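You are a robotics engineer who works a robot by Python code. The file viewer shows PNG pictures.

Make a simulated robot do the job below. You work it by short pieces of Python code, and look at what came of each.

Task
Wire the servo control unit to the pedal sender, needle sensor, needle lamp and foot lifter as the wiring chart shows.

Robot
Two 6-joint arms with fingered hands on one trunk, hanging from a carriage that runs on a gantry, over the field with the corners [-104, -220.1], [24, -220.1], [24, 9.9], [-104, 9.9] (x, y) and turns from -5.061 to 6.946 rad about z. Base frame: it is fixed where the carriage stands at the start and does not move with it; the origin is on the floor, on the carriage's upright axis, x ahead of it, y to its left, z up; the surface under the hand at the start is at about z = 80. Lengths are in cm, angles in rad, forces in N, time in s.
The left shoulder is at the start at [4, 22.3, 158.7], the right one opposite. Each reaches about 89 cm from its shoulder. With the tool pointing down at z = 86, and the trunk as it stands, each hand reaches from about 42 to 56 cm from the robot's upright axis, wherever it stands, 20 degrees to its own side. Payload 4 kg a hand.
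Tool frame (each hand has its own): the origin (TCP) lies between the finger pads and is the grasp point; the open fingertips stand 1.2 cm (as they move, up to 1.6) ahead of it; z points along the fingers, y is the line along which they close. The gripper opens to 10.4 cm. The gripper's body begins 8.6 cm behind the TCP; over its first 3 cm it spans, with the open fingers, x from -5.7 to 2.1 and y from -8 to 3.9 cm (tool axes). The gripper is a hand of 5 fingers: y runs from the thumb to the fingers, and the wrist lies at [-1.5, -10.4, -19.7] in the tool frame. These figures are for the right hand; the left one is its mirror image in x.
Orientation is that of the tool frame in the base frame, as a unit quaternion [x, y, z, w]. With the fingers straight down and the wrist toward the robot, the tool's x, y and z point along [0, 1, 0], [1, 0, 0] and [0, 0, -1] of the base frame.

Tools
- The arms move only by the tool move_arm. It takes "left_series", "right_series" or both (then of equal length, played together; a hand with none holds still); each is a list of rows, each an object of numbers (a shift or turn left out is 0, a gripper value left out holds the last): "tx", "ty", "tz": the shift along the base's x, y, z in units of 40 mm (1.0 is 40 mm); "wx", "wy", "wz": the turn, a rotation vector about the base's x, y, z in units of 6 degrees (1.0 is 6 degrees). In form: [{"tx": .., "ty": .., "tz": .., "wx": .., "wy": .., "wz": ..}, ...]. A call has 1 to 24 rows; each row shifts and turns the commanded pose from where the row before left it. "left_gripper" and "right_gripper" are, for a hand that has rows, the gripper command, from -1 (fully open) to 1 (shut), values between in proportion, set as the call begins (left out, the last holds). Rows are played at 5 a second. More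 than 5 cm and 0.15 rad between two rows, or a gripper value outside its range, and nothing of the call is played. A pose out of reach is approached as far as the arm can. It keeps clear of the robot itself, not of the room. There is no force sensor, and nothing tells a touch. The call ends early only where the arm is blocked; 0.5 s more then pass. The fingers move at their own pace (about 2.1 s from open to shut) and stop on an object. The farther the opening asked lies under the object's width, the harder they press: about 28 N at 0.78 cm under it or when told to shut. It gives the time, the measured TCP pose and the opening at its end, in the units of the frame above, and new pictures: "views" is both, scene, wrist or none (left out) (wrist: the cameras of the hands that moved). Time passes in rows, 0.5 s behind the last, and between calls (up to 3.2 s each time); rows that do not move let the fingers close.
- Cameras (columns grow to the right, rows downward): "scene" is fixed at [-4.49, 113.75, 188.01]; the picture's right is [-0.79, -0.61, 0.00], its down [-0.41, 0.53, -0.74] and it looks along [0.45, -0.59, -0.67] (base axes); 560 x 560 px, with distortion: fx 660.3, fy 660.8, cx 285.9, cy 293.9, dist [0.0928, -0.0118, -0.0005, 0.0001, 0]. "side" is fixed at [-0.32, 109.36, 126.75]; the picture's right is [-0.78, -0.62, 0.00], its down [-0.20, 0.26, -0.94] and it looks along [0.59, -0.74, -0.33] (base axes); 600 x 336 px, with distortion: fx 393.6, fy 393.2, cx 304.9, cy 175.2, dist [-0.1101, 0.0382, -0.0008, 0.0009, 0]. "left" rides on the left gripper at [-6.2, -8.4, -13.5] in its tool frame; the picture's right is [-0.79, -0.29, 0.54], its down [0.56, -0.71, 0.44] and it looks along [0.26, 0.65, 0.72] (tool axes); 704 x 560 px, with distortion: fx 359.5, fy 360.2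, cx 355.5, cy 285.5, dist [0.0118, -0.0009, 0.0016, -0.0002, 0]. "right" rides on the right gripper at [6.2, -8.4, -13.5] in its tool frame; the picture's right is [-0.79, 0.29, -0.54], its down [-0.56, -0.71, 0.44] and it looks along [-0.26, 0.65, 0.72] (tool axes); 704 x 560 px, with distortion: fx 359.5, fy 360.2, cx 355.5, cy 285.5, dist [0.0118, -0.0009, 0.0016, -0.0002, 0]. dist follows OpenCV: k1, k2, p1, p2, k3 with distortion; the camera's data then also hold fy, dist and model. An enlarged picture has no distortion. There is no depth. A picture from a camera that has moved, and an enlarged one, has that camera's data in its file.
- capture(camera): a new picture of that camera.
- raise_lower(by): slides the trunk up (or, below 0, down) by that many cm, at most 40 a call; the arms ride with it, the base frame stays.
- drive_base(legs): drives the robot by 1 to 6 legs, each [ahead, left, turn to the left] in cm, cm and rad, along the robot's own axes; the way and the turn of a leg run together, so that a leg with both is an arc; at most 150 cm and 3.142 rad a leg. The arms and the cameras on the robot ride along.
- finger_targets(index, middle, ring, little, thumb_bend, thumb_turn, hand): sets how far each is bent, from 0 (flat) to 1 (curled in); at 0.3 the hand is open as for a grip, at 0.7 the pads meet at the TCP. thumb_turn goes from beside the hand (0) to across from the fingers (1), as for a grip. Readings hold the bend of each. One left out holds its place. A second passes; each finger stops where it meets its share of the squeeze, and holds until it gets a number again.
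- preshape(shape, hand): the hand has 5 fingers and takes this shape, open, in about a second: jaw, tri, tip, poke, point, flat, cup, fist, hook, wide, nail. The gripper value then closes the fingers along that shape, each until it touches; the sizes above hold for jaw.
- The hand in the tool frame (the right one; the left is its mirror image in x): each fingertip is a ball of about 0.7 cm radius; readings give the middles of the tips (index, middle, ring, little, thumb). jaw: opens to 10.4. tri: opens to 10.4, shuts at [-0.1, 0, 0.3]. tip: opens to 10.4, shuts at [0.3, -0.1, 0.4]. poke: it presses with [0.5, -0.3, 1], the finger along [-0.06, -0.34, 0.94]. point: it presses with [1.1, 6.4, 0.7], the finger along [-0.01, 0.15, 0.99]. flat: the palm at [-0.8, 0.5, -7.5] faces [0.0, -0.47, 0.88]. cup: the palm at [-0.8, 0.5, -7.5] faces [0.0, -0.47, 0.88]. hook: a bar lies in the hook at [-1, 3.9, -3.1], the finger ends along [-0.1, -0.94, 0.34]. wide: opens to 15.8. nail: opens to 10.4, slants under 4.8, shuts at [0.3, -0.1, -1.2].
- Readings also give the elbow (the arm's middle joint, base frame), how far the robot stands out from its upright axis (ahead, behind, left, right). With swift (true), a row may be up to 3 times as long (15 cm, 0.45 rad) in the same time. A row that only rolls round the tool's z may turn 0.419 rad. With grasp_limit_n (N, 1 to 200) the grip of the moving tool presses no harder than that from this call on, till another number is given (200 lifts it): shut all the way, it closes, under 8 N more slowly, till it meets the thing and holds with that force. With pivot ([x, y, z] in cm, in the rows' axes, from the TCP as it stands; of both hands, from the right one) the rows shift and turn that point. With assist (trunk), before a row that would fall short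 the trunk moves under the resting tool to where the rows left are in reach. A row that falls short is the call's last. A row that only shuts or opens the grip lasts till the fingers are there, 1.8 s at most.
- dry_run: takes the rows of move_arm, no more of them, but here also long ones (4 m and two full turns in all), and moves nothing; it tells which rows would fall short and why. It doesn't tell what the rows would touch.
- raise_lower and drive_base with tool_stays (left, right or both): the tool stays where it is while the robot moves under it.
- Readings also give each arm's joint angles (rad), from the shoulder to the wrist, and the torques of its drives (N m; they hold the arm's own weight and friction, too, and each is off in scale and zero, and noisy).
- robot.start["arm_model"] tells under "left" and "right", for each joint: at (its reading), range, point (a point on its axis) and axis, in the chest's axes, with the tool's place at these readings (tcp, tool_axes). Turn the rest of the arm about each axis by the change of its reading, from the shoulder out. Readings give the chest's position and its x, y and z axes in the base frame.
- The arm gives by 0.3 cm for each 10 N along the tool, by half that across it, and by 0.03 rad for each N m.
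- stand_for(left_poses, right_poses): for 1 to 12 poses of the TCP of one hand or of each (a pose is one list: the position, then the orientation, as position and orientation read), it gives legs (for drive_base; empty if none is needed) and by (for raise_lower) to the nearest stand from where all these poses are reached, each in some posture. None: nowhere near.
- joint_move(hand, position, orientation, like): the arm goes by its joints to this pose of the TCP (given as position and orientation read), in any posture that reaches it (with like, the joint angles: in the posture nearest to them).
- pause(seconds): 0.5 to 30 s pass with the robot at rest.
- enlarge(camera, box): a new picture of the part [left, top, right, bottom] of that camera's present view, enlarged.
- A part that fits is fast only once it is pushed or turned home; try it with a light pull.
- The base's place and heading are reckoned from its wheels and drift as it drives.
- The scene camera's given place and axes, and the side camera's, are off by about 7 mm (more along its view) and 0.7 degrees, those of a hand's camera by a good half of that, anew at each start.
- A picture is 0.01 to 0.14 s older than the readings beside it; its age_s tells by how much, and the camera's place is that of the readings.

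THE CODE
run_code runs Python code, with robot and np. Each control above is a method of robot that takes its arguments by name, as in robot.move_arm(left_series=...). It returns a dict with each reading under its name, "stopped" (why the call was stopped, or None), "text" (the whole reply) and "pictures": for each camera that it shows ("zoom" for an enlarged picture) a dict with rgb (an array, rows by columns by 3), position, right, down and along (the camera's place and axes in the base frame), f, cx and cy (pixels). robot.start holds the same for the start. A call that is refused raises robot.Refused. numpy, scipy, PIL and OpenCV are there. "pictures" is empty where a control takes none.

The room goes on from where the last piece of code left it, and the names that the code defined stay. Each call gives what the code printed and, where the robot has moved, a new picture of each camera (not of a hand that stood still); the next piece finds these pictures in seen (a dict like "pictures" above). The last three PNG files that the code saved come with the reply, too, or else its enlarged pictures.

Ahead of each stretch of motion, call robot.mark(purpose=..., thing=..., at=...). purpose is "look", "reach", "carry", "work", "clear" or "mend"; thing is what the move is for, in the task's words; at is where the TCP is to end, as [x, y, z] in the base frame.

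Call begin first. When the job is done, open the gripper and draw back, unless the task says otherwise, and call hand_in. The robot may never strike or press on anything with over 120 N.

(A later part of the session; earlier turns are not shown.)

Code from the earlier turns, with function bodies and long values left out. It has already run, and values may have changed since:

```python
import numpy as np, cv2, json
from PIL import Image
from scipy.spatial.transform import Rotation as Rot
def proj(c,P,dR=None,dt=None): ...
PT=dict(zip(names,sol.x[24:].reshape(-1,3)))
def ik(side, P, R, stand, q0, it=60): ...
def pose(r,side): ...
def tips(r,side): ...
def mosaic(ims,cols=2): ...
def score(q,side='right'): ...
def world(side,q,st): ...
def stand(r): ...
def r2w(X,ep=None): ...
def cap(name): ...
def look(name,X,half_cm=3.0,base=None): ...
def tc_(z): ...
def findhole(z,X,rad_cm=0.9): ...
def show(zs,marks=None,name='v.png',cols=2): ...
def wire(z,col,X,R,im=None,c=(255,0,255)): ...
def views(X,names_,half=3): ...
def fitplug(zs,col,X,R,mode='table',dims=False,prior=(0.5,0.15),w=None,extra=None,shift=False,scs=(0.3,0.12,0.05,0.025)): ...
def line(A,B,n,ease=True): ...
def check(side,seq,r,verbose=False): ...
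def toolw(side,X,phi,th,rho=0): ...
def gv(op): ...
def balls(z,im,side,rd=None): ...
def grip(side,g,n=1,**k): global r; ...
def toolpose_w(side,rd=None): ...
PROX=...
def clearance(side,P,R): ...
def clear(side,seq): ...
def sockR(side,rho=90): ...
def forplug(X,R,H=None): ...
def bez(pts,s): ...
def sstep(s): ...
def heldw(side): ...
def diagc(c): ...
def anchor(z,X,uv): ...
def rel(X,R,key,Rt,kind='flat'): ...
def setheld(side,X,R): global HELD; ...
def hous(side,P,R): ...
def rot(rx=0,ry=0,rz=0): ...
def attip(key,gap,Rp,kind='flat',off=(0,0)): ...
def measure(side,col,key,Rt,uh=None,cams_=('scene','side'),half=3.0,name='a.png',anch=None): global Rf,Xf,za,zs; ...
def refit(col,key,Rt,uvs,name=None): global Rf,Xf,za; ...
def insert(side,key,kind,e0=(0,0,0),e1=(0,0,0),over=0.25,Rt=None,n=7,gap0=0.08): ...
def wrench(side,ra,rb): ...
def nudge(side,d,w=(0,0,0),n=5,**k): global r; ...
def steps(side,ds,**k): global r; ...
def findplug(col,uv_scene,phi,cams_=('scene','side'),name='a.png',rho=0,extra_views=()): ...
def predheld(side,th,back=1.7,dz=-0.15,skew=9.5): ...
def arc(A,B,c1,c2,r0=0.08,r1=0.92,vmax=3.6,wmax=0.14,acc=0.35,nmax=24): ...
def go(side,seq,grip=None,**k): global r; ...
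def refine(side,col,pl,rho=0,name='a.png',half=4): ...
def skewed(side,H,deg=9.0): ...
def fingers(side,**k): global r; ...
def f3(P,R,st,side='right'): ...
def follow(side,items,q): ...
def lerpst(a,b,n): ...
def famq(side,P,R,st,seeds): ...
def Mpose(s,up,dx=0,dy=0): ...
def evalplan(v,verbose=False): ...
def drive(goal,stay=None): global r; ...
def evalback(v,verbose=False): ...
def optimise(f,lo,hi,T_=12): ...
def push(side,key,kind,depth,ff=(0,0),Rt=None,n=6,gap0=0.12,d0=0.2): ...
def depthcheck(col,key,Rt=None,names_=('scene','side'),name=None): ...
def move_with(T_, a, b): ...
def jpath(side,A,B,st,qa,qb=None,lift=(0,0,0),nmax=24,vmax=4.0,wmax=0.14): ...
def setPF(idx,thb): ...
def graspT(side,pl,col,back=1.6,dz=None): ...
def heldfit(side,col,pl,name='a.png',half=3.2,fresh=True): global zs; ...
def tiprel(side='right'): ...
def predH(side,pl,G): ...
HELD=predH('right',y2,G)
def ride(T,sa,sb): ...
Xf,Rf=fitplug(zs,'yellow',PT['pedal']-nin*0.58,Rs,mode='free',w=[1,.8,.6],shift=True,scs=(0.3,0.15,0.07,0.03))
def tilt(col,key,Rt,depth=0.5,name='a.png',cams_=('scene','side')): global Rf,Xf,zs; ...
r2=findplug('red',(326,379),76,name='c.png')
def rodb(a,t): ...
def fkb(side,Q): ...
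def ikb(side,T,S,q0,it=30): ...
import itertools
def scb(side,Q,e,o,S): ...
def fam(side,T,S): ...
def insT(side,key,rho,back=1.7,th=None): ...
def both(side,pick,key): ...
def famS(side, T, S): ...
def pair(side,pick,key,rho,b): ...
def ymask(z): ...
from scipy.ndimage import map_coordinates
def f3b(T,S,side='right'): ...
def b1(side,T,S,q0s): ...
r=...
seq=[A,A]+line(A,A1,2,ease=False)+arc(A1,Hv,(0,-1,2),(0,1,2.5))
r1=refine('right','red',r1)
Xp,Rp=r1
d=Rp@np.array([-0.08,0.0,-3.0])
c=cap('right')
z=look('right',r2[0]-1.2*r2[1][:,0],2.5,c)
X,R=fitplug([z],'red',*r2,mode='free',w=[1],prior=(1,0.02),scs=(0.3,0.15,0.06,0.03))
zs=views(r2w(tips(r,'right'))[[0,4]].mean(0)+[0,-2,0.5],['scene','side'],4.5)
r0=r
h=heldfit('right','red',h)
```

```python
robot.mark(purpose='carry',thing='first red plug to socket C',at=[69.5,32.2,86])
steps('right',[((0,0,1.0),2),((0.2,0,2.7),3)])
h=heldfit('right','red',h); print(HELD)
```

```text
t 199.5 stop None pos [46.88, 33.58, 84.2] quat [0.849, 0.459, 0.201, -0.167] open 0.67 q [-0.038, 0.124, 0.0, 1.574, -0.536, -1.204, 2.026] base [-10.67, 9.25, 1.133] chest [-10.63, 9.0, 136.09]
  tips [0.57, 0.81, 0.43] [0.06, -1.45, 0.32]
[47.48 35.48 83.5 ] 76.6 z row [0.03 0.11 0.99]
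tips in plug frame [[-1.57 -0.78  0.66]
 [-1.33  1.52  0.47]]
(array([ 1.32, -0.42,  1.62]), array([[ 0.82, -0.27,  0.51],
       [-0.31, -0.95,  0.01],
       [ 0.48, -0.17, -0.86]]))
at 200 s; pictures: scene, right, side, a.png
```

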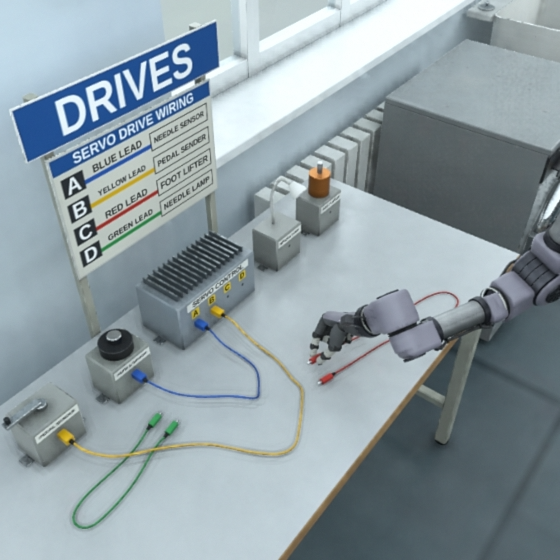

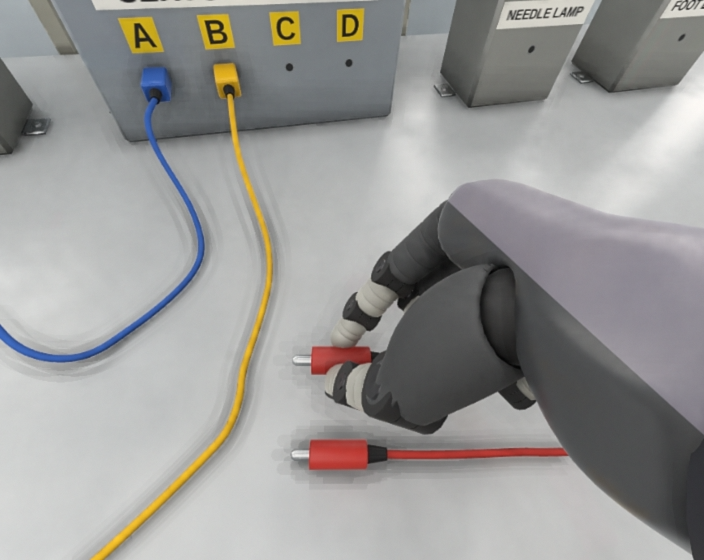

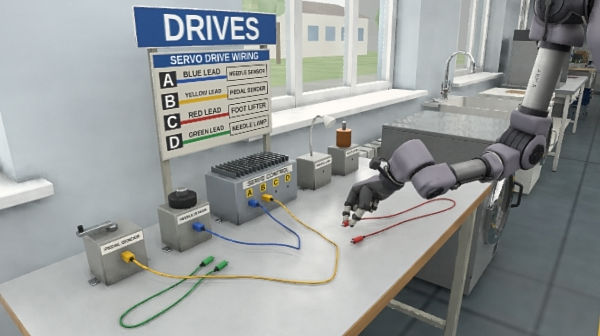

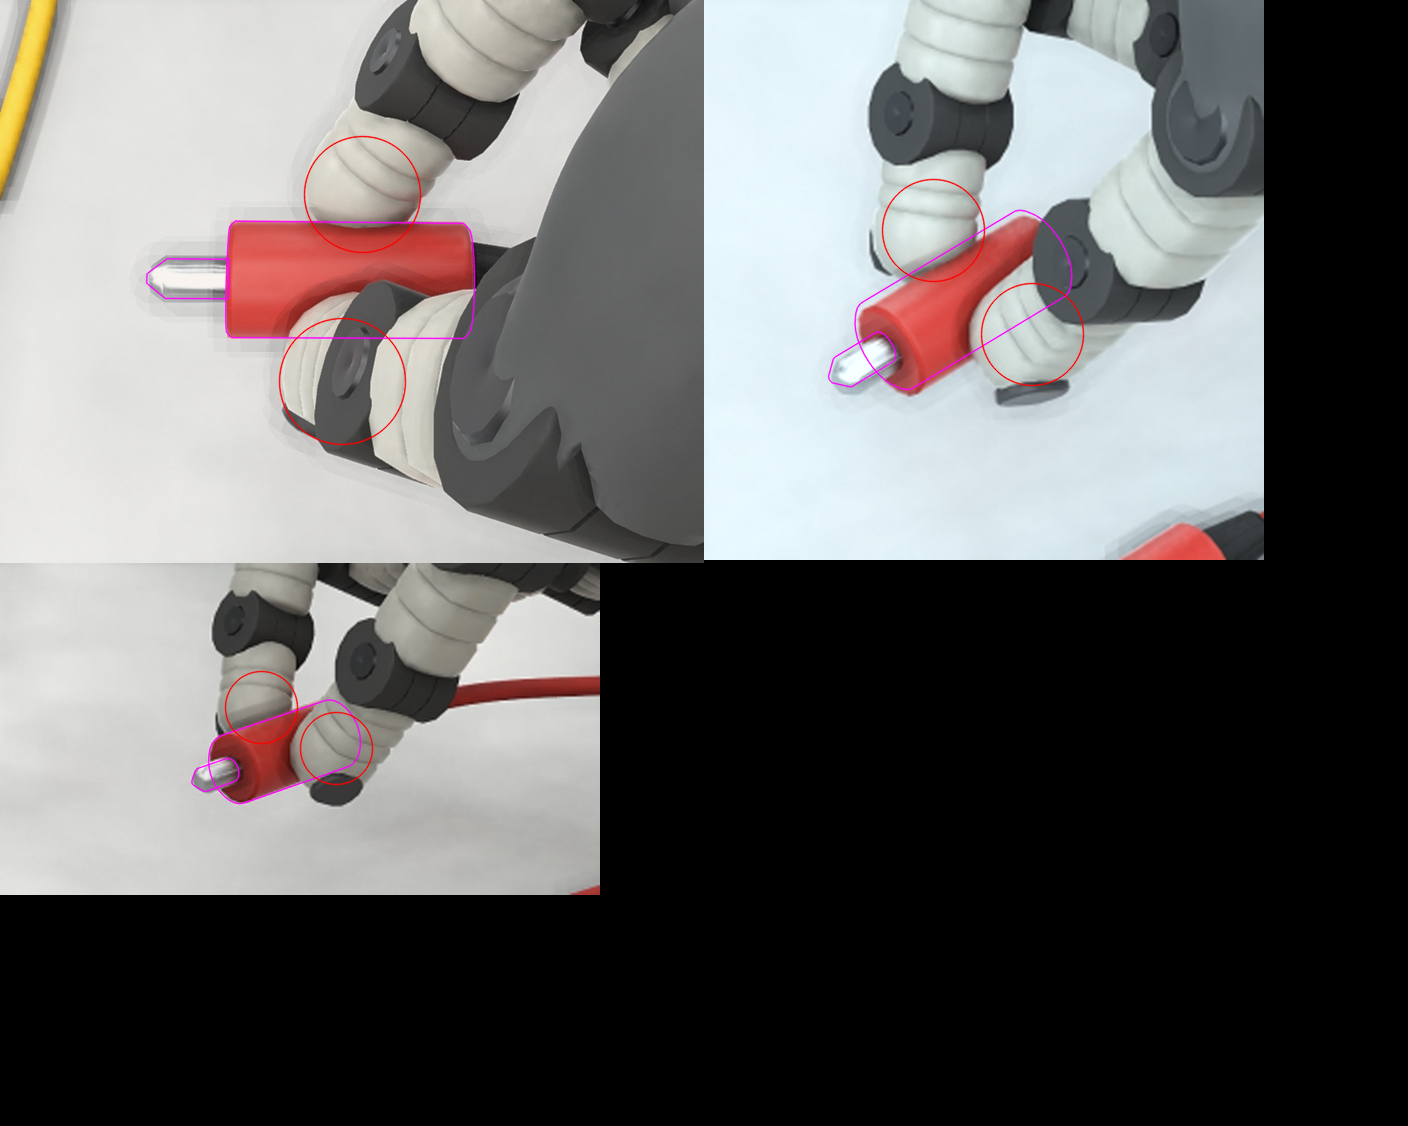

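```python
st=stand(r); qa=np.array(r['right_joint angles'])
for rho in (65,75,85):
    Rc=sockR('right',rho); T=attip('C',-0.95,Rc,'round'); q,e=ik('right',*T,st,[0.4,.6,0,.8,1.2,-.8,2.6]); T2=attip('C',4,Rc,'round',off=(0,0.8)); q2,e2=ik('right',*T2,st,q)
    print(rho,q.round(2),round(score(q),2),q2.round(2),round(score(q2),2),np.round(clearance('right',*T),1),hous('right',*T)[0])
Rc=sockR('right',78); Tp=attip('C',4,Rc,'round',off=(0,0.8)); Tq=attip('C',1.0,Rc,'round')
qb,e=ik('right',*Tp,st,[0.4,.6,0,.8,1.2,-.8,2.6])
seq=jpath('right',pose(r,'right'),Tp,st,qa,qb,lift=(0,0,4),nmax=20)+line(Tp,Tq,3)
print(len(seq)); check('right',seq,r); clear('right',seq); print(np.array([s[0] for s in seq]).round(1))
```

```text
65 [ 0.48  0.62  0.    0.84  0.68 -1.07  2.86] 0.14 [ 0.24  0.64  0.    1.22  0.66 -1.14  3.  ] 0.0 [3.2 2.  0.  1. ] 5.59
75 [ 0.39  0.67  0.    0.88  0.92 -0.94  2.8 ] 0.21 [ 0.15  0.69  0.    1.25  0.85 -0.95  3.  ] 0.0 [2.6 2.  0.  1. ] 4.58
85 [ 0.35  0.71  0.    0.85  1.2  -0.81  2.63] 0.37 [ 0.09  0.73  0.    1.23  1.08 -0.76  2.95] 0.05 [2.1 2.  0.  1. ] 4.21
Traceback (most recent call last):
  File "code157", line 7, in <module>
    seq=jpath('right',pose(r,'right'),Tp,st,qa,qb,lift=(0,0,4),nmax=20)+line(Tp,Tq,3)
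        ~~~~~^^^^^^^^^^^^^^^^^^^^^^^^^^^^^^^^^^^^^^^^^^^^^^^^^^^^^^^^^^
  File "code79", line 3, in jpath
    qa,_=ik(side,*A,st,qa); qb,e=ik(side,*B,st,qa if qb is None else qb); assert e<0.2
                                                                                 ^^^^^
AssertionError
at 200 s; pictures: none, as the robot has not moved
```

```python
Rc=sockR('right',86); Tq=attip('C',1.0,Rc,'round')
qb,e=ik('right',*Tq,st,[0.3,.7,0,.9,1.2,-.8,2.7]); print(qb,score(qb))
seq=jpath('right',pose(r,'right'),Tq,st,qa,qb,lift=(0,0,3),nmax=22)
print(len(seq)); check('right',seq,r); clear('right',seq)
for P,R in seq:
    X=r2w(P+R@HELD[0]); ax=(R@HELD[1])[:,0]; print((X+ax*0.95).round(1),ax.round(2),np.round(clearance('right',P,R),1))
```

```text
[ 0.23  0.72  0.    1.01  1.19 -0.78  2.74] 0.26327092281478626
14
check: margin 0.26 max dq 0.16 lowest elbow/wrist 100.0 end q [ 0.23  0.72  0.    1.01  1.19 -0.78  2.74]
table -0.74 part 2 row 7 | boxes 1.97 part 1 row 13 | end [2.04 2.   1.97 1.  ]
[48.9 37.  83.7] [0.28 0.96 0.08] [ 3.   0.  21.4  7. ]
[50.3 37.4 83.3] [0.34 0.93 0.14] [ 2.3  0.  20.   7. ]
[51.8 37.6 82.9] [0.41 0.89 0.18] [ 1.6  0.  18.7  6. ]
[53.4 37.6 82.5] [0.49 0.85 0.21] [ 0.9  4.  17.4  6. ]
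[55.1 37.5 82.3] [0.57 0.79 0.23] [ 0.2  4.  16.1  6. ]
[57.  37.2 82.2] [0.66 0.72 0.23] [-0.3  4.  14.9  6. ]
[58.9 36.9 82.2] [0.74 0.64 0.23] [-0.6  2.  13.7  7. ]
[60.8 36.4 82.3] [0.81 0.55 0.22] [-0.7  2.  11.7 16. ]
[62.8 35.9 82.6] [0.87 0.45 0.19] [-0.7  2.   9.5 16. ]
[64.9 35.2 83. ] [0.92 0.35 0.16] [-0.4  2.   7.6 16. ]
[67.  34.5 83.5] [0.96 0.25 0.12] [ 0.1  2.   6.1 16. ]
[69.1 33.7 84.2] [0.99 0.15 0.08] [0.7 2.  4.8 1. ]
[71.  32.9 84.9] [1.   0.05 0.03] [1.5 2.  3.  1. ]
[72.  32.4 85.4] [1.   0.01 0.  ] [2. 2. 2. 1.]
at 200 s; pictures: none, as the robot has not moved
```

```python
seq=jpath('right',pose(r,'right'),Tq,st,qa,qb,lift=(0,-2.0,8),nmax=22)
print(len(seq)); m=check('right',seq,r); clear('right',seq)
cl=min(clearance('right',*s)[0] for s in seq); assert m>0.15 and cl>1.9
go('right',seq)
measure('right','red','C',Rc,anch=('scene','side'))
```

```text
15
check: margin 0.26 max dq 0.18 lowest elbow/wrist 100.3 end q [ 0.23  0.72  0.    1.01  1.19 -0.78  2.74]
table 1.73 part 2 row 12 | boxes 1.97 part 1 row 14 | end [2.04 2.   1.97 1.  ]
Traceback (most recent call last):
  File "code159", line 3, in <module>
    cl=min(clearance('right',*s)[0] for s in seq); assert m>0.15 and cl>1.9
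                                                          ^^^^^^^^^^^^^^^^^
AssertionError
at 200 s; pictures: none, as the robot has not moved
```

```python
go('right',seq)
measure('right','red','C',Rc,anch=('scene','side'))
```

```text
t 203.0 stop None pos [69.23, 31.71, 85.63] quat [0.729, -0.282, 0.085, -0.618] open 0.48 q [0.243, 0.716, 0.0, 0.988, 1.199, -0.773, 2.719] base [-10.67, 9.25, 1.133] chest [-10.64, 8.99, 136.09]
  err [ 0.14  0.02 -0.01] [ 0.11 -0.42  0.11] tips [0.57, 0.81, 0.43] [0.14, -1.28, 0.29]
scene anchor shift px [0.17 0.89]
side anchor shift px [0.32 1.13]
tip rel socket [-0.63  0.08 -0.42] front [-1.57  0.07 -0.29] rot err deg (roll,pitch,yaw) [0.7  7.53 1.14]
moved in hand [ 0.24  0.04 -0.3 ] [0.58 7.94 1.03]
at 203 s; pictures: scene, right, side, a.png
```

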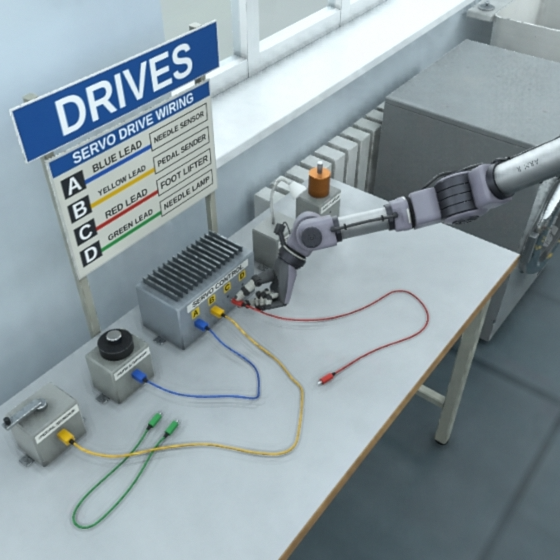

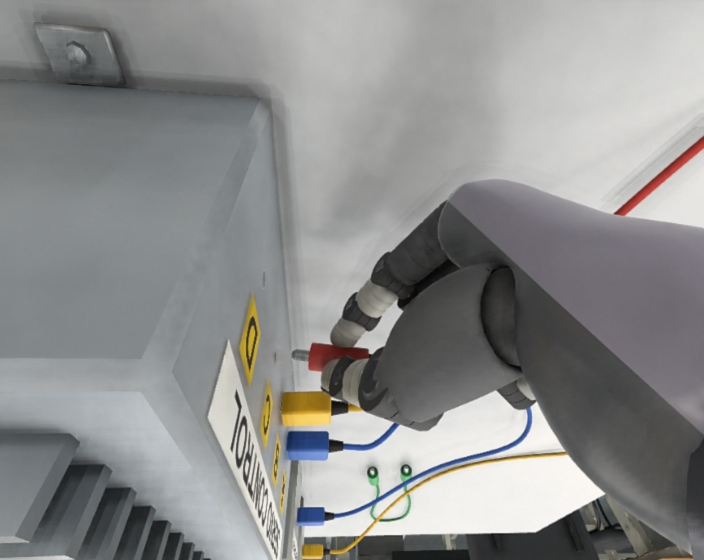

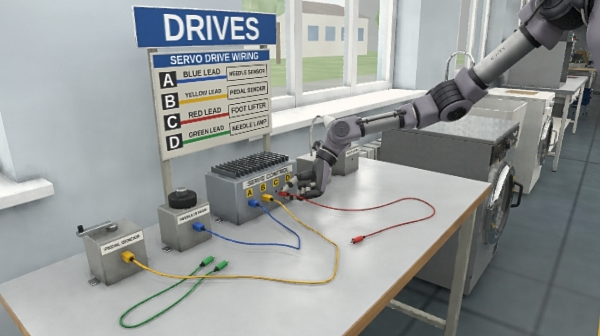

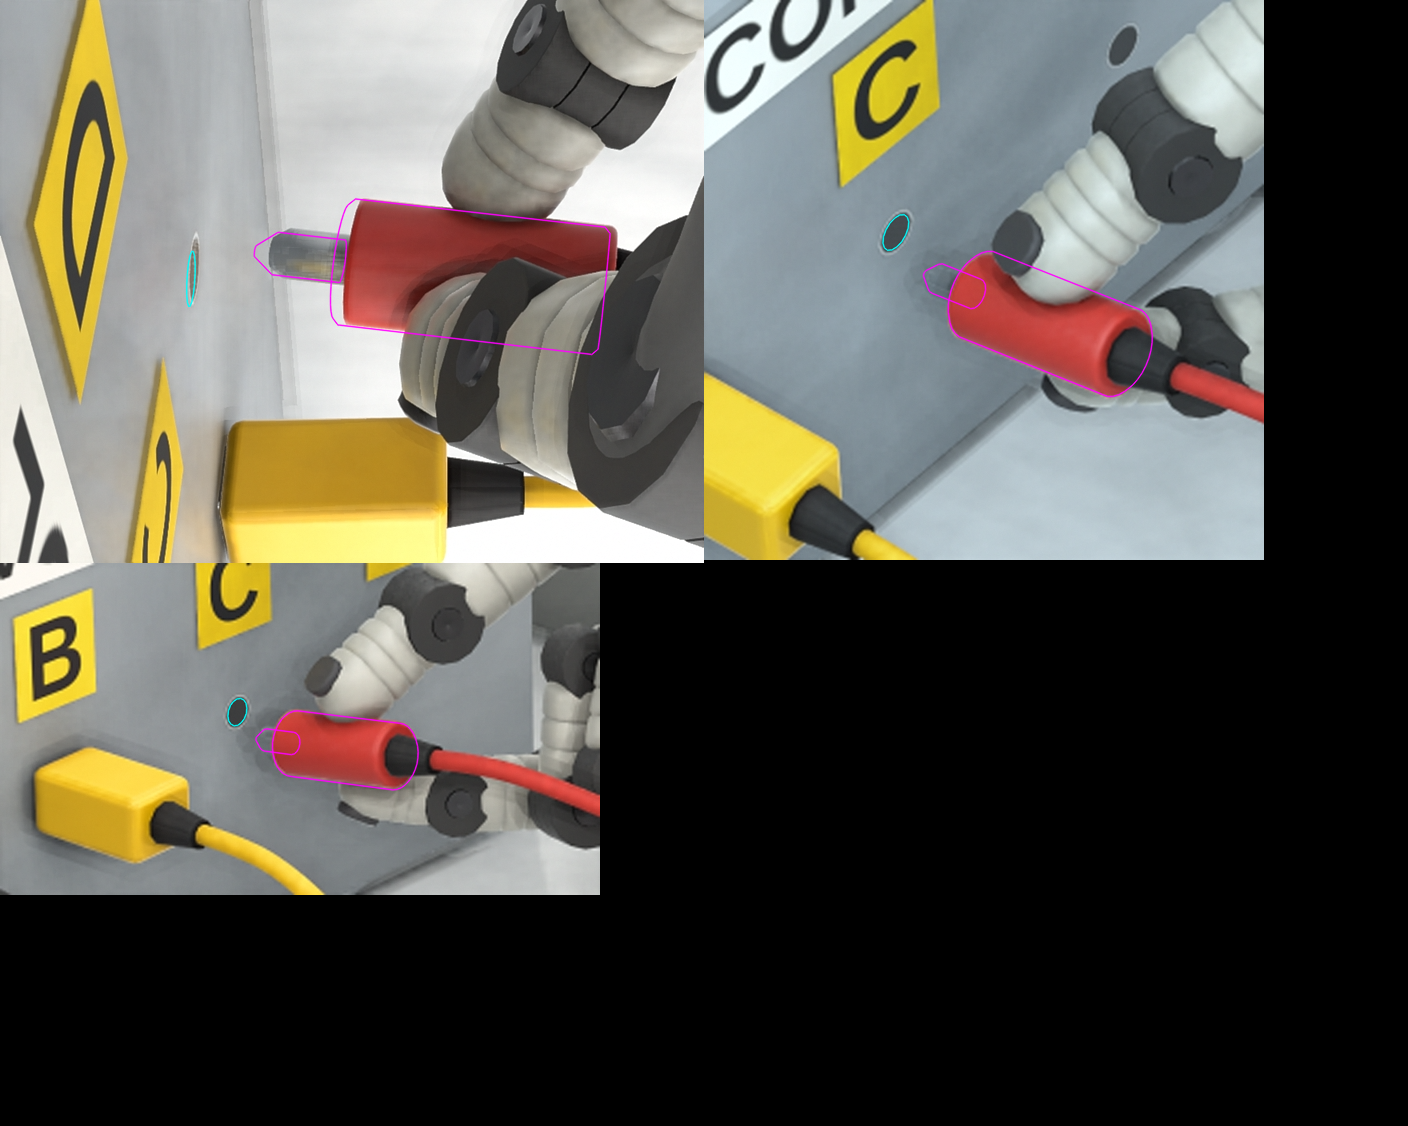

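```python
uvs=[np.array([194.5,265.0]),findhole(zs[1],PT['C'],0.35)[0],findhole(zs[2],PT['C'],0.35)[0]]
refit('red','C',Rc,uvs); refit('red','C',Rc,uvs,name='a.png')
print((r2w(tips(r,'right'))[[0,4]]-Xf)@Rf)
```

```text
right anchor shift px [  3.96 -13.34]
scene anchor shift px [0.17 0.89]
side anchor shift px [0.32 1.13]
tip rel socket [-0.72  0.18 -0.32] front [-1.66  0.16 -0.19] rot err deg (roll,pitch,yaw) [1.98 7.57 0.68]
right anchor shift px [  3.96 -13.34]
scene anchor shift px [0.17 0.89]
side anchor shift px [0.32 1.13]
tip rel socket [-0.72  0.18 -0.32] front [-1.66  0.16 -0.19] rot err deg (roll,pitch,yaw) [1.98 7.56 0.68]
[[-1.64 -0.79  0.8 ]
 [-1.7   1.34  0.61]]
at 203 s; pictures: a.png
```

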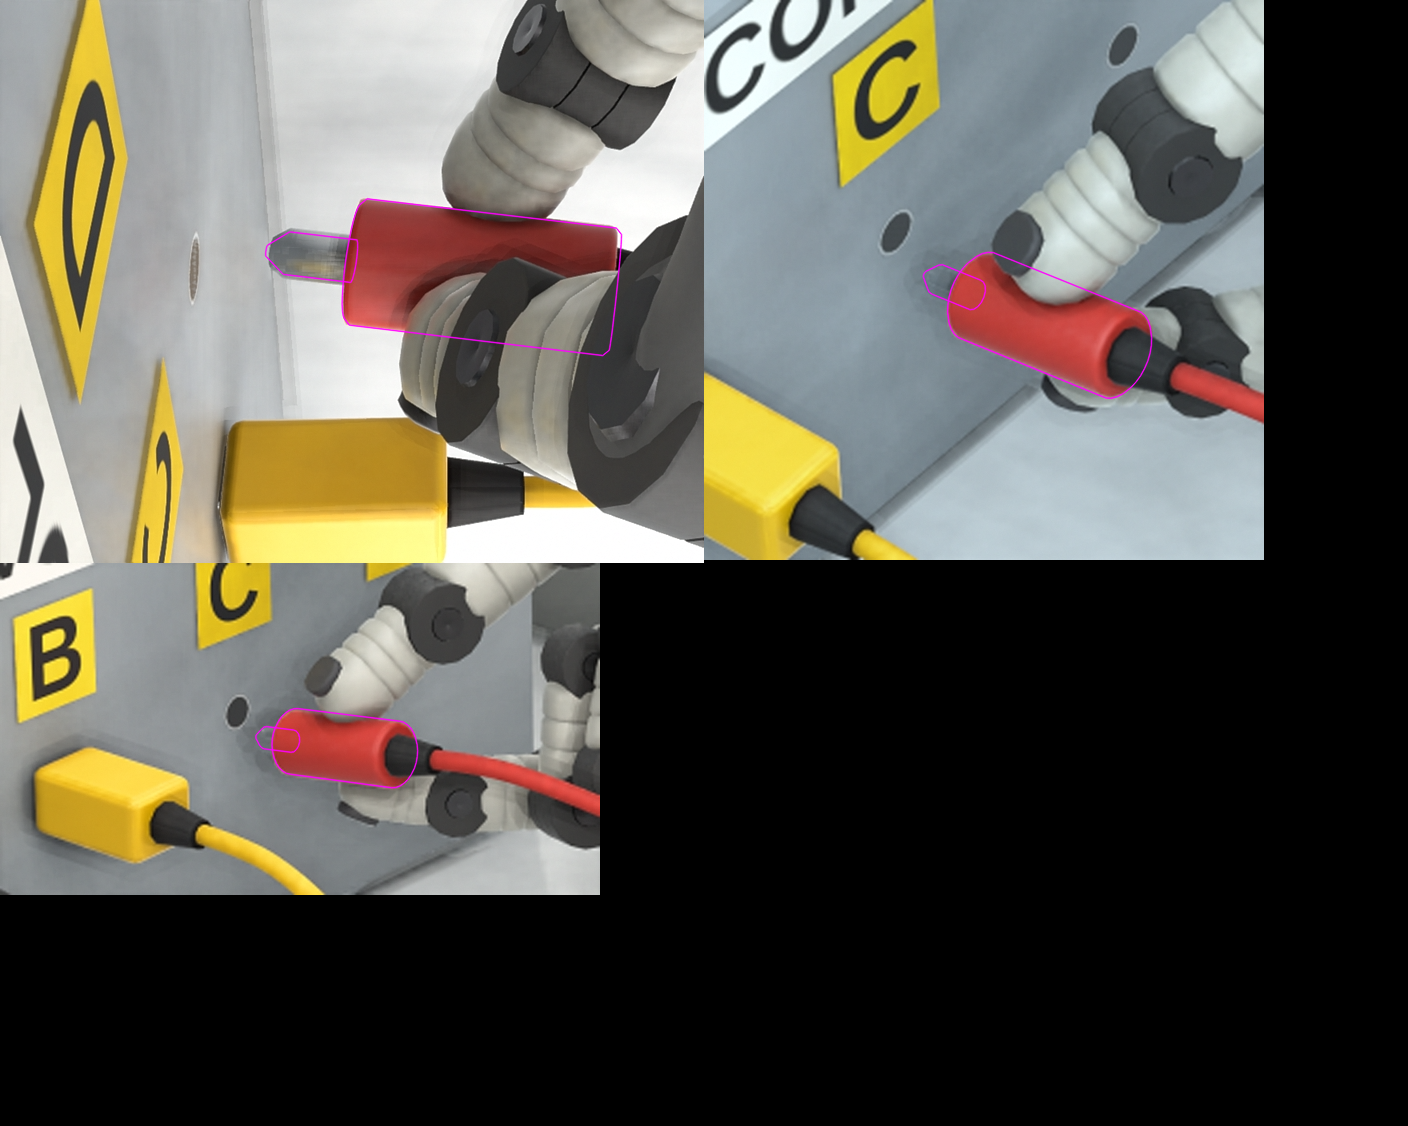

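```python
Rf2=Rf@Rot.from_rotvec([-np.radians(1.98),0,0]).as_matrix()
setheld('right',Xf,Rf2)
Tq=attip('C',0.25,Rc,'round'); seq=line(pose(r,'right'),Tq,3)
assert check('right',seq,r)>0.1; clear('right',seq)
go('right',seq)
measure('right','red','C',Rc,anch=(),half=2.4)
print(proj(tc_(zs[0]),PT['C']))
Image.fromarray(mosaic([z['rgb'] for z in zs],2)).save('b.png')
```

```text
check: margin 0.26 max dq 0.06 lowest elbow/wrist 99.1 end q [ 0.19  0.69  0.    1.04  1.09 -0.64  2.75]
table 1.5 part 2 row 2 | boxes 1.49 part 1 row 2 | end [1.5  2.   1.49 1.  ]
t 204.3 stop None pos [69.64, 31.47, 85.59] quat [0.721, -0.247, 0.135, -0.634] open 0.0 q [0.192, 0.691, 0.0, 1.035, 1.093, -0.646, 2.744] base [-10.67, 9.25, 1.133] chest [-10.62, 9.0, 136.09]
  err [ 0.01 -0.11  0.05] [-0.06  0.29  0.09] tips [0.62, 0.39, 0.42] [-0.01, -0.76, 0.29]
tip rel socket [-0.25 -0.1   0.04] front [-1.2  -0.11  0.04] rot err deg (roll,pitch,yaw) [-0.06  0.29  0.09]
moved in hand [0. 0. 0.] [0. 0. 0.]
[191.49 265.48]
at 204 s; pictures: scene, right, side, a.png, b.png
```

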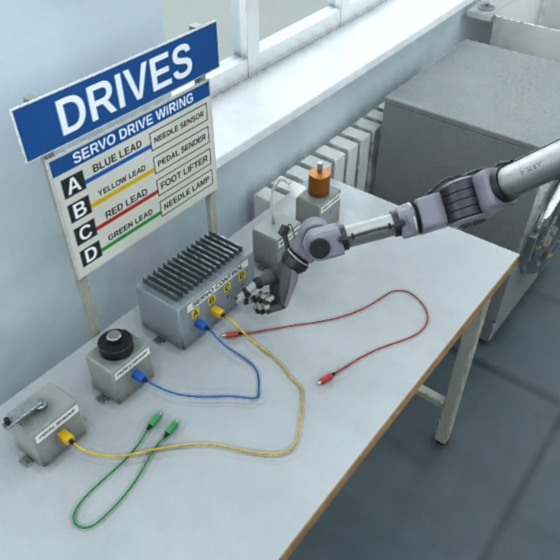

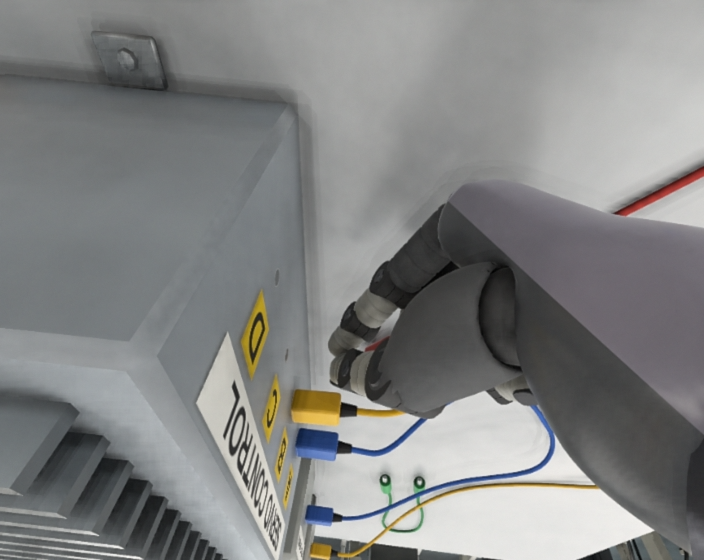

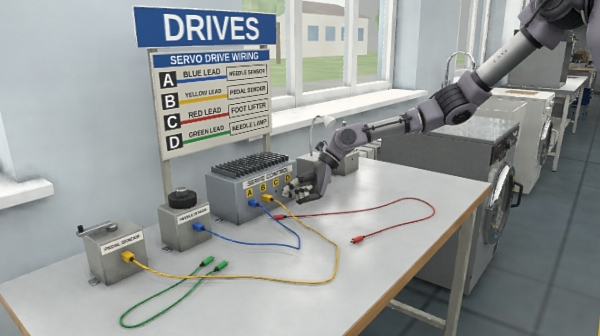

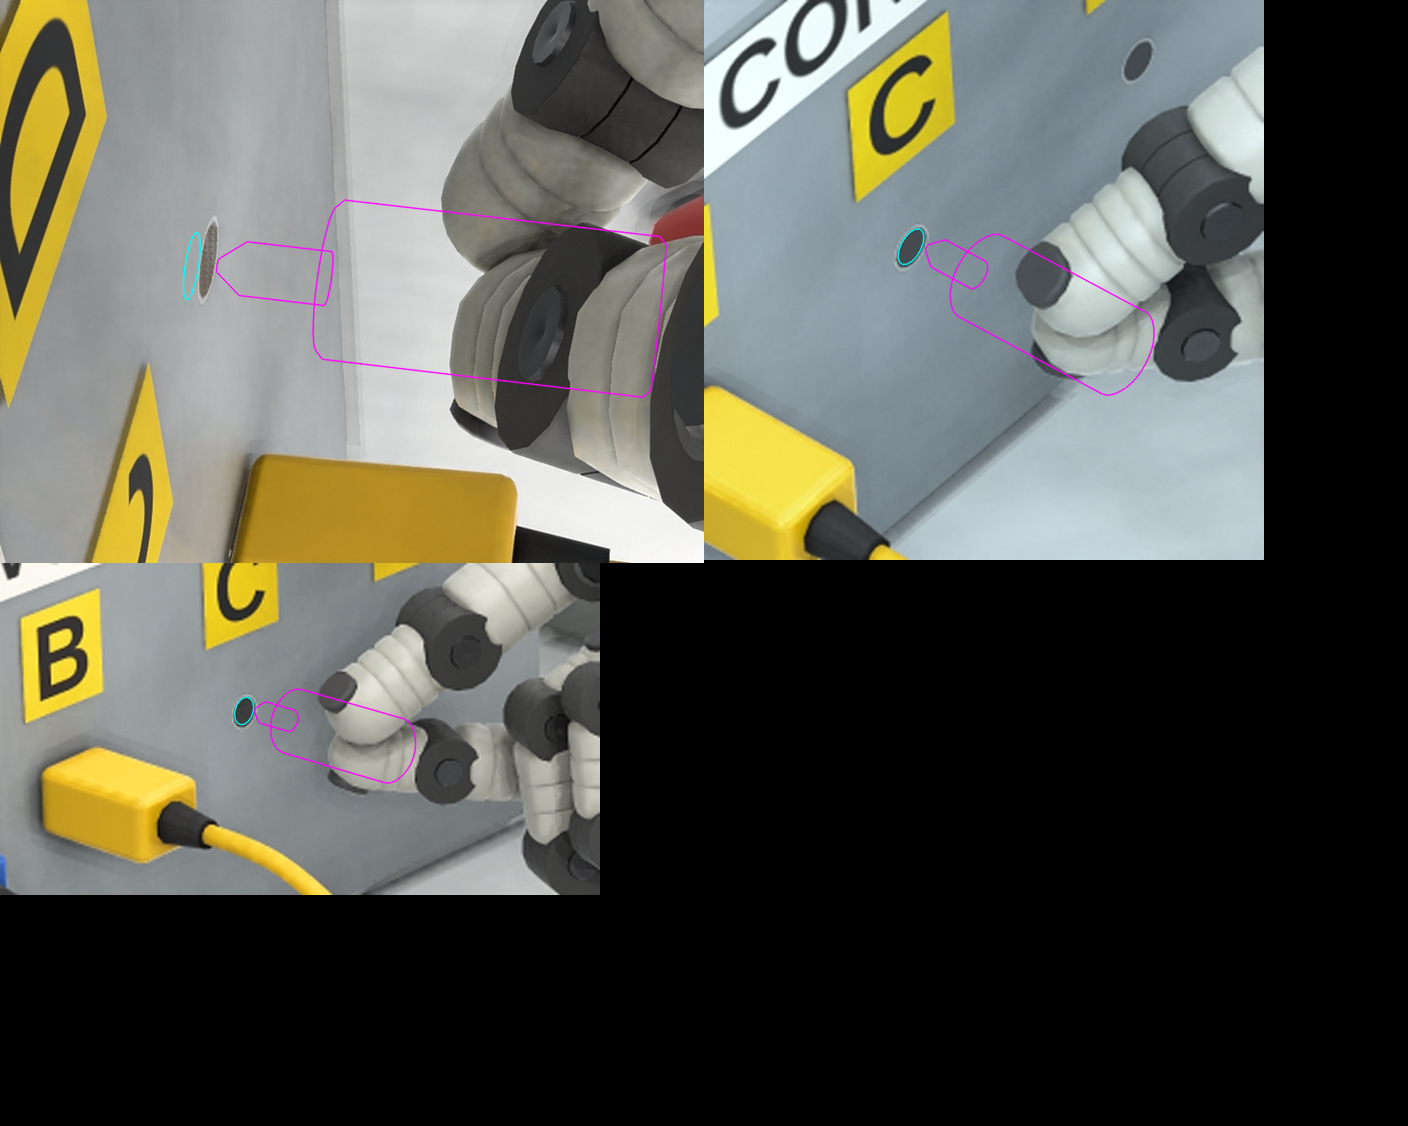

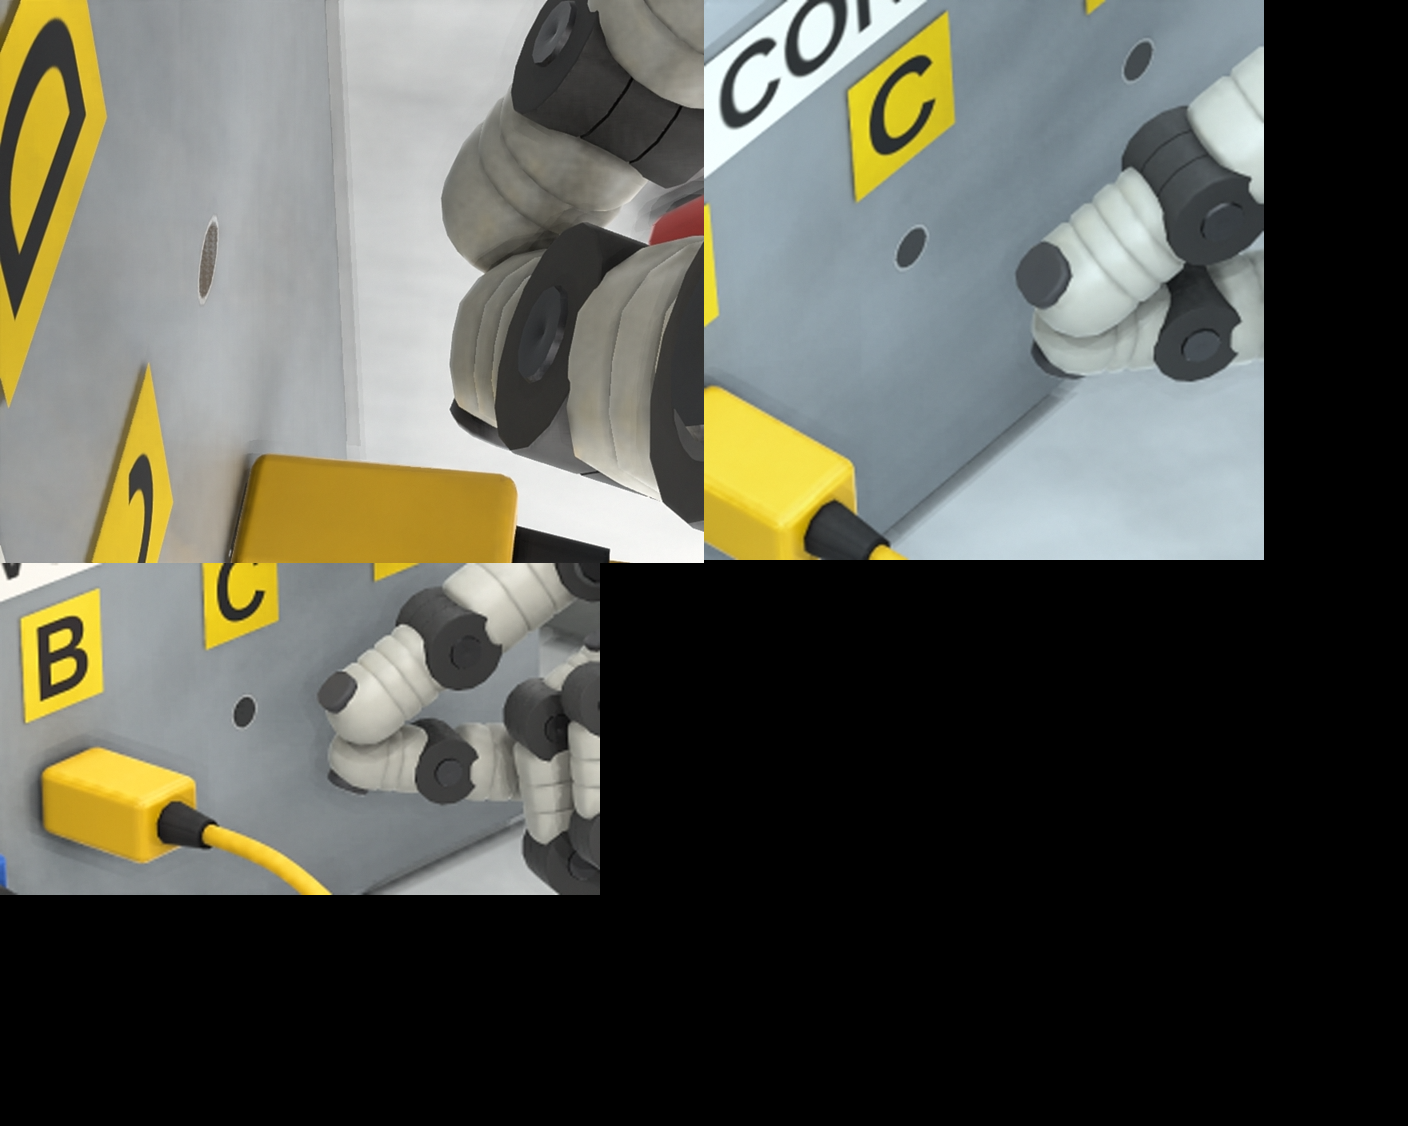

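```python
r1=findplug('red',(231,334),75,name='b.png')
zs=views([64,36,81.5],['scene','side'],8); show(zs,name='a.png')
```

```text
red [68.59 38.64 80.53] 47.6
at 204 s; pictures: b.png, a.png
```

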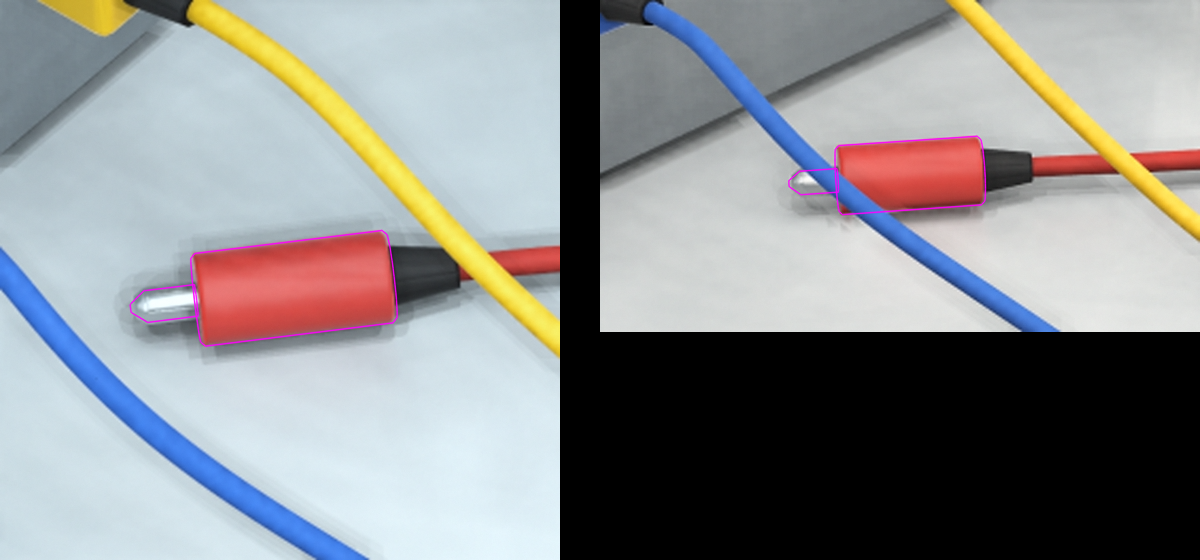

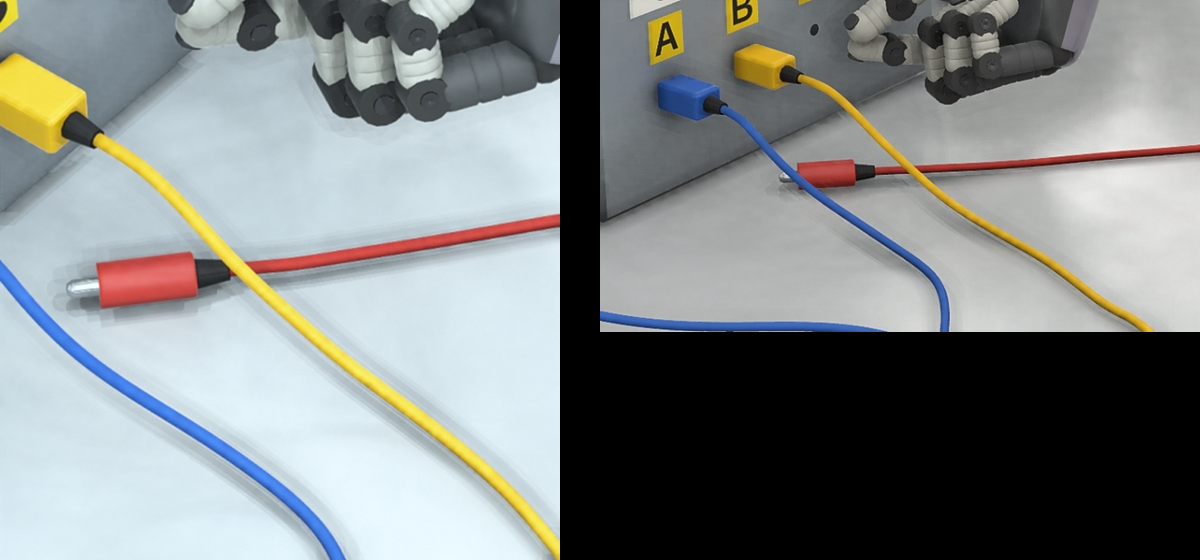

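```python
zs=views([64,37.5,82.5],['scene','side'],8)
dts=[cv2.distanceTransform(ymask(z),cv2.DIST_L2,5)-cv2.distanceTransform(1-ymask(z),cv2.DIST_L2,5) for z in zs]
pts=[]
for x in (68.5,67,65.5,64,62.5,61,59.5,58):
    Y,Z=np.meshgrid(np.arange(35,41,0.04),np.arange(80,86,0.04)); X=np.c_[np.full(Y.size,x),Y.ravel(),Z.ravel()]; sc=0
    for z,d in zip(zs,dts):
        u=proj(tc_(z),X); sc=sc+np.minimum(map_coordinates(d,[u[:,1],u[:,0]],order=1,cval=-50),6)
    k=sc>sc.max()-1; pts.append(X[k].mean(0)); print(pts[-1].round(2),sc.max().round(1))
YC=np.array(pts)
setPF((0.66,1.3,0.4),(0.03,-1.3,0.3))
st=stand(r)
for back in (1.8,2.1):
    G=graspT('right',r1,'red',back,0.4); Pre=(G[0]-r1[1][:,0]*4.5+[0,0,1.2],G[1])
    for T in (G,Pre):
        q,e=ik('right',*T,st,[0.3,.4,0,1,0,-1,2.5]); print(back,q.round(2),round(e,2),round(score(q),2),np.round(clearance('right',*T),1))
X=G[0]+PROX[:,:3]@G[1].T; print(np.c_[X,PROX[:,3]].round(1)[:13])
```

```text
[68.5  37.61 85.33] 10.0
[67.   37.65 85.09] 10.1
[65.5  37.7  84.41] 10.2
[64.   37.67 83.49] 10.2
[62.5  37.46 82.49] 10.2
[61.   37.25 81.6 ] 10.2
[59.5  37.01 80.88] 9.5
[58.   36.9  80.45] 9.5
1.8 [ 0.83  0.28  0.    0.04 -0.75 -0.78  2.62] 0.43 -0.31 [0.1 0.  3.6 0. ]
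1.8 [ 0.45  0.29  0.    0.78 -0.51 -1.12  2.38] 0.0 0.43 [1.3 0.  6.6 0. ]
2.1 [ 0.82  0.28  0.    0.05 -0.74 -0.79  2.61] 0.23 -0.3 [0.1 0.  3.8 0. ]
2.1 [ 0.43  0.29  0.    0.8  -0.5  -1.13  2.38] 0.0 0.45 [1.3 0.  6.8 0. ]
[[68.5 35.9 80.8  0.8]
 [67.1 37.9 81.2  0.9]
 [67.2 32.3 82.7  1. ]
 [65.8 34.8 82.5  0.8]
 [65.4 31.5 82.3  1. ]
 [64.1 33.8 82.4  0.8]
 [66.7 32.4 87.6  1.2]
 [68.2 33.6 84.1  0.9]
 [63.1 31.  82.1  0.9]
 [62.2 33.1 82.3  0.8]
 [61.8 30.2 85.   1.1]
 [61.  37.4 89.2  2. ]
 [63.2 38.1 85.3  1.1]]
at 204 s; pictures: 829_zoom.png, 831_zoom.png
```

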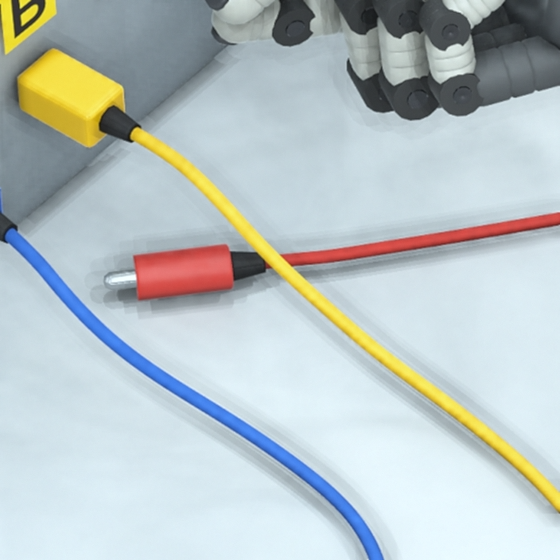

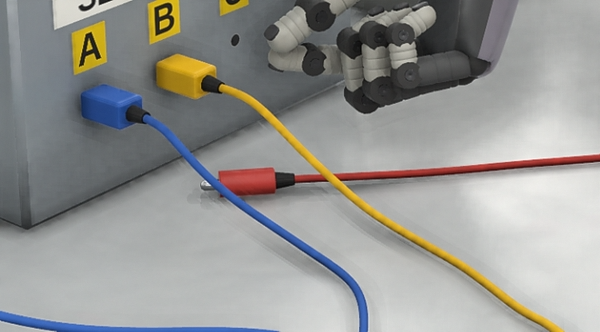

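```python
G=graspT('right',r1,'red',2.0,0.4); Pre=(G[0]-r1[1][:,0]*4.5+[0,0,1.2],G[1])
HELD=predH('right',r1,G); G2=graspT('right',r2,'red',2.0,0.4)
def sq(T,s,q0):
    q,e=ik('right',*T,s,q0); return float(round(score(q),2)) if e<0.1 and q[5]<0 else -1
for z in (126,128,130,132,134):
    s=(st[0],st[1],st[2],z)
    print(z,'pick',sq(G,s,[0.5,.3,0,.8,-.5,-1.1,2.4]),sq(Pre,s,[0.5,.3,0,.8,-.5,-1.1,2.4]),'C',[(rho,sq(attip('C',1,sockR('right',rho),'round'),s,[0.3,.7,0,.9,1.2,-.8,2.7]),sq(attip('C',-1,sockR('right',rho),'round'),s,[0.3,.7,0,.9,1.2,-.8,2.7])) for rho in (30,45,60,75,86)],'r2',sq(G2,s,[0,.1,0,1.5,-.5,-1.2,2]),'L',[sq(attip('lifter',1,sockR('right',rho),'round'),s,[-.4,1.2,0,.8,2.1,-.7,2.1]) for rho in (40,60,75)])
```

```text
126 pick 0.53 0.56 C [(30, 0.09, 0.13), (45, -1, 0.02), (60, -1, -1), (75, -1, -1), (86, -1, 0.03)] r2 0.44 L [-1, -1, -1]
128 pick 0.45 0.62 C [(30, 0.09, 0.13), (45, -1, 0.03), (60, -1, -1), (75, -1, -1), (86, -1, 0.1)] r2 0.44 L [-1, -1, -1]
130 pick 0.35 0.68 C [(30, 0.09, 0.13), (45, -1, 0.05), (60, -1, -1), (75, -1, 0.02), (86, 0.07, 0.18)] r2 0.44 L [-1, -1, -1]
132 pick 0.22 0.64 C [(30, 0.09, 0.13), (45, 0.0, 0.06), (60, -1, 0.02), (75, -1, 0.08), (86, 0.15, 0.27)] r2 0.44 L [-1, -1, -1]
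134 pick 0.05 0.55 C [(30, 0.08, 0.13), (45, 0.02, 0.08), (60, -1, 0.06), (75, 0.05, 0.15), (86, 0.25, 0.38)] r2 0.44 L [-1, -1, 0.0]
at 204 s; pictures: none, as the robot has not moved
```

```python
S=np.array(list(itertools.product(st[0]+np.arange(-12,7,2.),st[1]+np.arange(-16,0.1,2),st[2]+np.arange(-0.25,0.31,0.05),[126,129,132,134,136])),float); print(len(S))
qp=[[0.4,.3,0,.9,-.5,-1.1,2.4]]; qi=[[0.2,.9,0,.8,1.2,-.9,2.5]]
sG,_=b1('right',G,S,qp); s2,_=b1('right',G2,S,[[0,.2,0,1.4,-.5,-1.1,2.1]])
SC={rho:np.minimum(b1('right',attip('C',1.0,sockR('right',rho),'round'),S,qi)[0],b1('right',attip('C',-1.6,sockR('right',rho),'round'),S,qi)[0]) for rho in (78,88)}
SL={rho:np.minimum(b1('right',attip('lifter',1.0,sockR('right',rho),'round'),S,qi)[0],b1('right',attip('lifter',-1.6,sockR('right',rho),'round'),S,qi)[0]) for rho in (50,65,80)}
same=(np.abs(S[:,:3]-np.array(st[:3])).max(1)<1e-6)
for a in SC:
    s=np.minimum(sG,SC[a]); i=s.argmax(); print('C',a,s[i].round(2),S[i].round(2),'no drive',s[same].round(2))
    for b in SL:
        s=np.minimum.reduce([sG,SC[a],s2,SL[b]]); i=s.argmax(); print('  all',a,b,s[i].round(2),S[i].round(2))
for b in SL:
    s=np.minimum(s2,SL[b]); i=s.argmax(); print('L',b,s[i].round(2),S[i].round(2),'no drive',s[same].round(2))
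```

```text
5400
C 78 0.29 [-18.62   9.     1.43 129.  ] no drive [-1.   -1.    0.01  0.05 -1.  ]
  all 78 50 0.01 [-12.62   9.     1.28 136.  ]
  all 78 65 0.05 [ -4.62   9.     0.93 134.  ]
  all 78 80 0.05 [ -4.62   9.     0.88 132.  ]
C 88 0.33 [-18.62   9.     1.38 126.  ] no drive [-1.    0.07  0.2   0.05 -1.  ]
  all 88 50 0.01 [-12.62   9.     1.28 136.  ]
  all 88 65 0.05 [ -4.62   9.     0.93 134.  ]
  all 88 80 0.05 [ -4.62   9.     0.88 132.  ]
L 50 0.45 [-16.62   7.     1.08 132.  ] no drive [-1.   -1.   -1.   -1.    0.07]
L 65 0.44 [-16.62  -3.     1.13 132.  ] no drive [-1.   -1.   -1.   -1.    0.15]
L 80 0.37 [-14.62  -7.     1.13 132.  ] no drive [-1. -1. -1. -1. -1.]
at 204 s; pictures: none, as the robot has not moved
```

```python
A=pose(r,'right'); qa=np.array(r['right_joint angles']); st=stand(r)
Pre=(G[0]-r1[1][:,0]*4.8+[0,0,1.6],G[1]); B=(Pre[0]+[0,0,4.1],Pre[1])
qb,e=ik('right',*B,st,[0.45,.3,0,.9,-.5,-1.1,2.4]); print(qb,e)
A1=(A[0]+[-2.5,-1.0,1.5],A[1])
seq=line(A,A1,2,ease=False)+jpath('right',A1,B,st,qa,qb,lift=(-1,-1,4),nmax=20)
m=check('right',seq,r); clear('right',seq); print(len(seq)); print(np.array([np.r_[s[0],clearance('right',*s)[0]] for s in seq]).round(1))
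```

```text
[ 0.38  0.32  0.    1.03 -0.44 -1.29  2.29] 0.010384274656276976
check: margin 0.0 max dq 0.14 lowest elbow/wrist 99.9 end q [ 0.38  0.32  0.    1.03 -0.44 -1.29  2.29]
table 2.32 part 2 row 0 | boxes 2.73 part 1 row 0 | end [5.82 0.   6.95 0.  ]
14
[[68.4 31.  86.3  2.3]
 [67.1 30.5 87.1  3.1]
 [66.5 30.3 88.2  4.2]
 [65.9 30.2 88.5  4.6]
 [65.5 30.3 88.5  4.8]
 [65.2 30.4 88.2  4.8]
 [64.9 30.6 87.8  4.6]
 [64.7 30.9 87.3  4.5]
 [64.5 31.1 86.8  4.4]
 [64.4 31.4 86.4  4.5]
 [64.2 31.8 86.2  4.7]
 [64.1 32.3 86.1  4.8]
 [63.9 32.8 86.3  5.2]
 [63.6 33.4 86.8  5.8]]
at 204 s; pictures: none, as the robot has not moved
```

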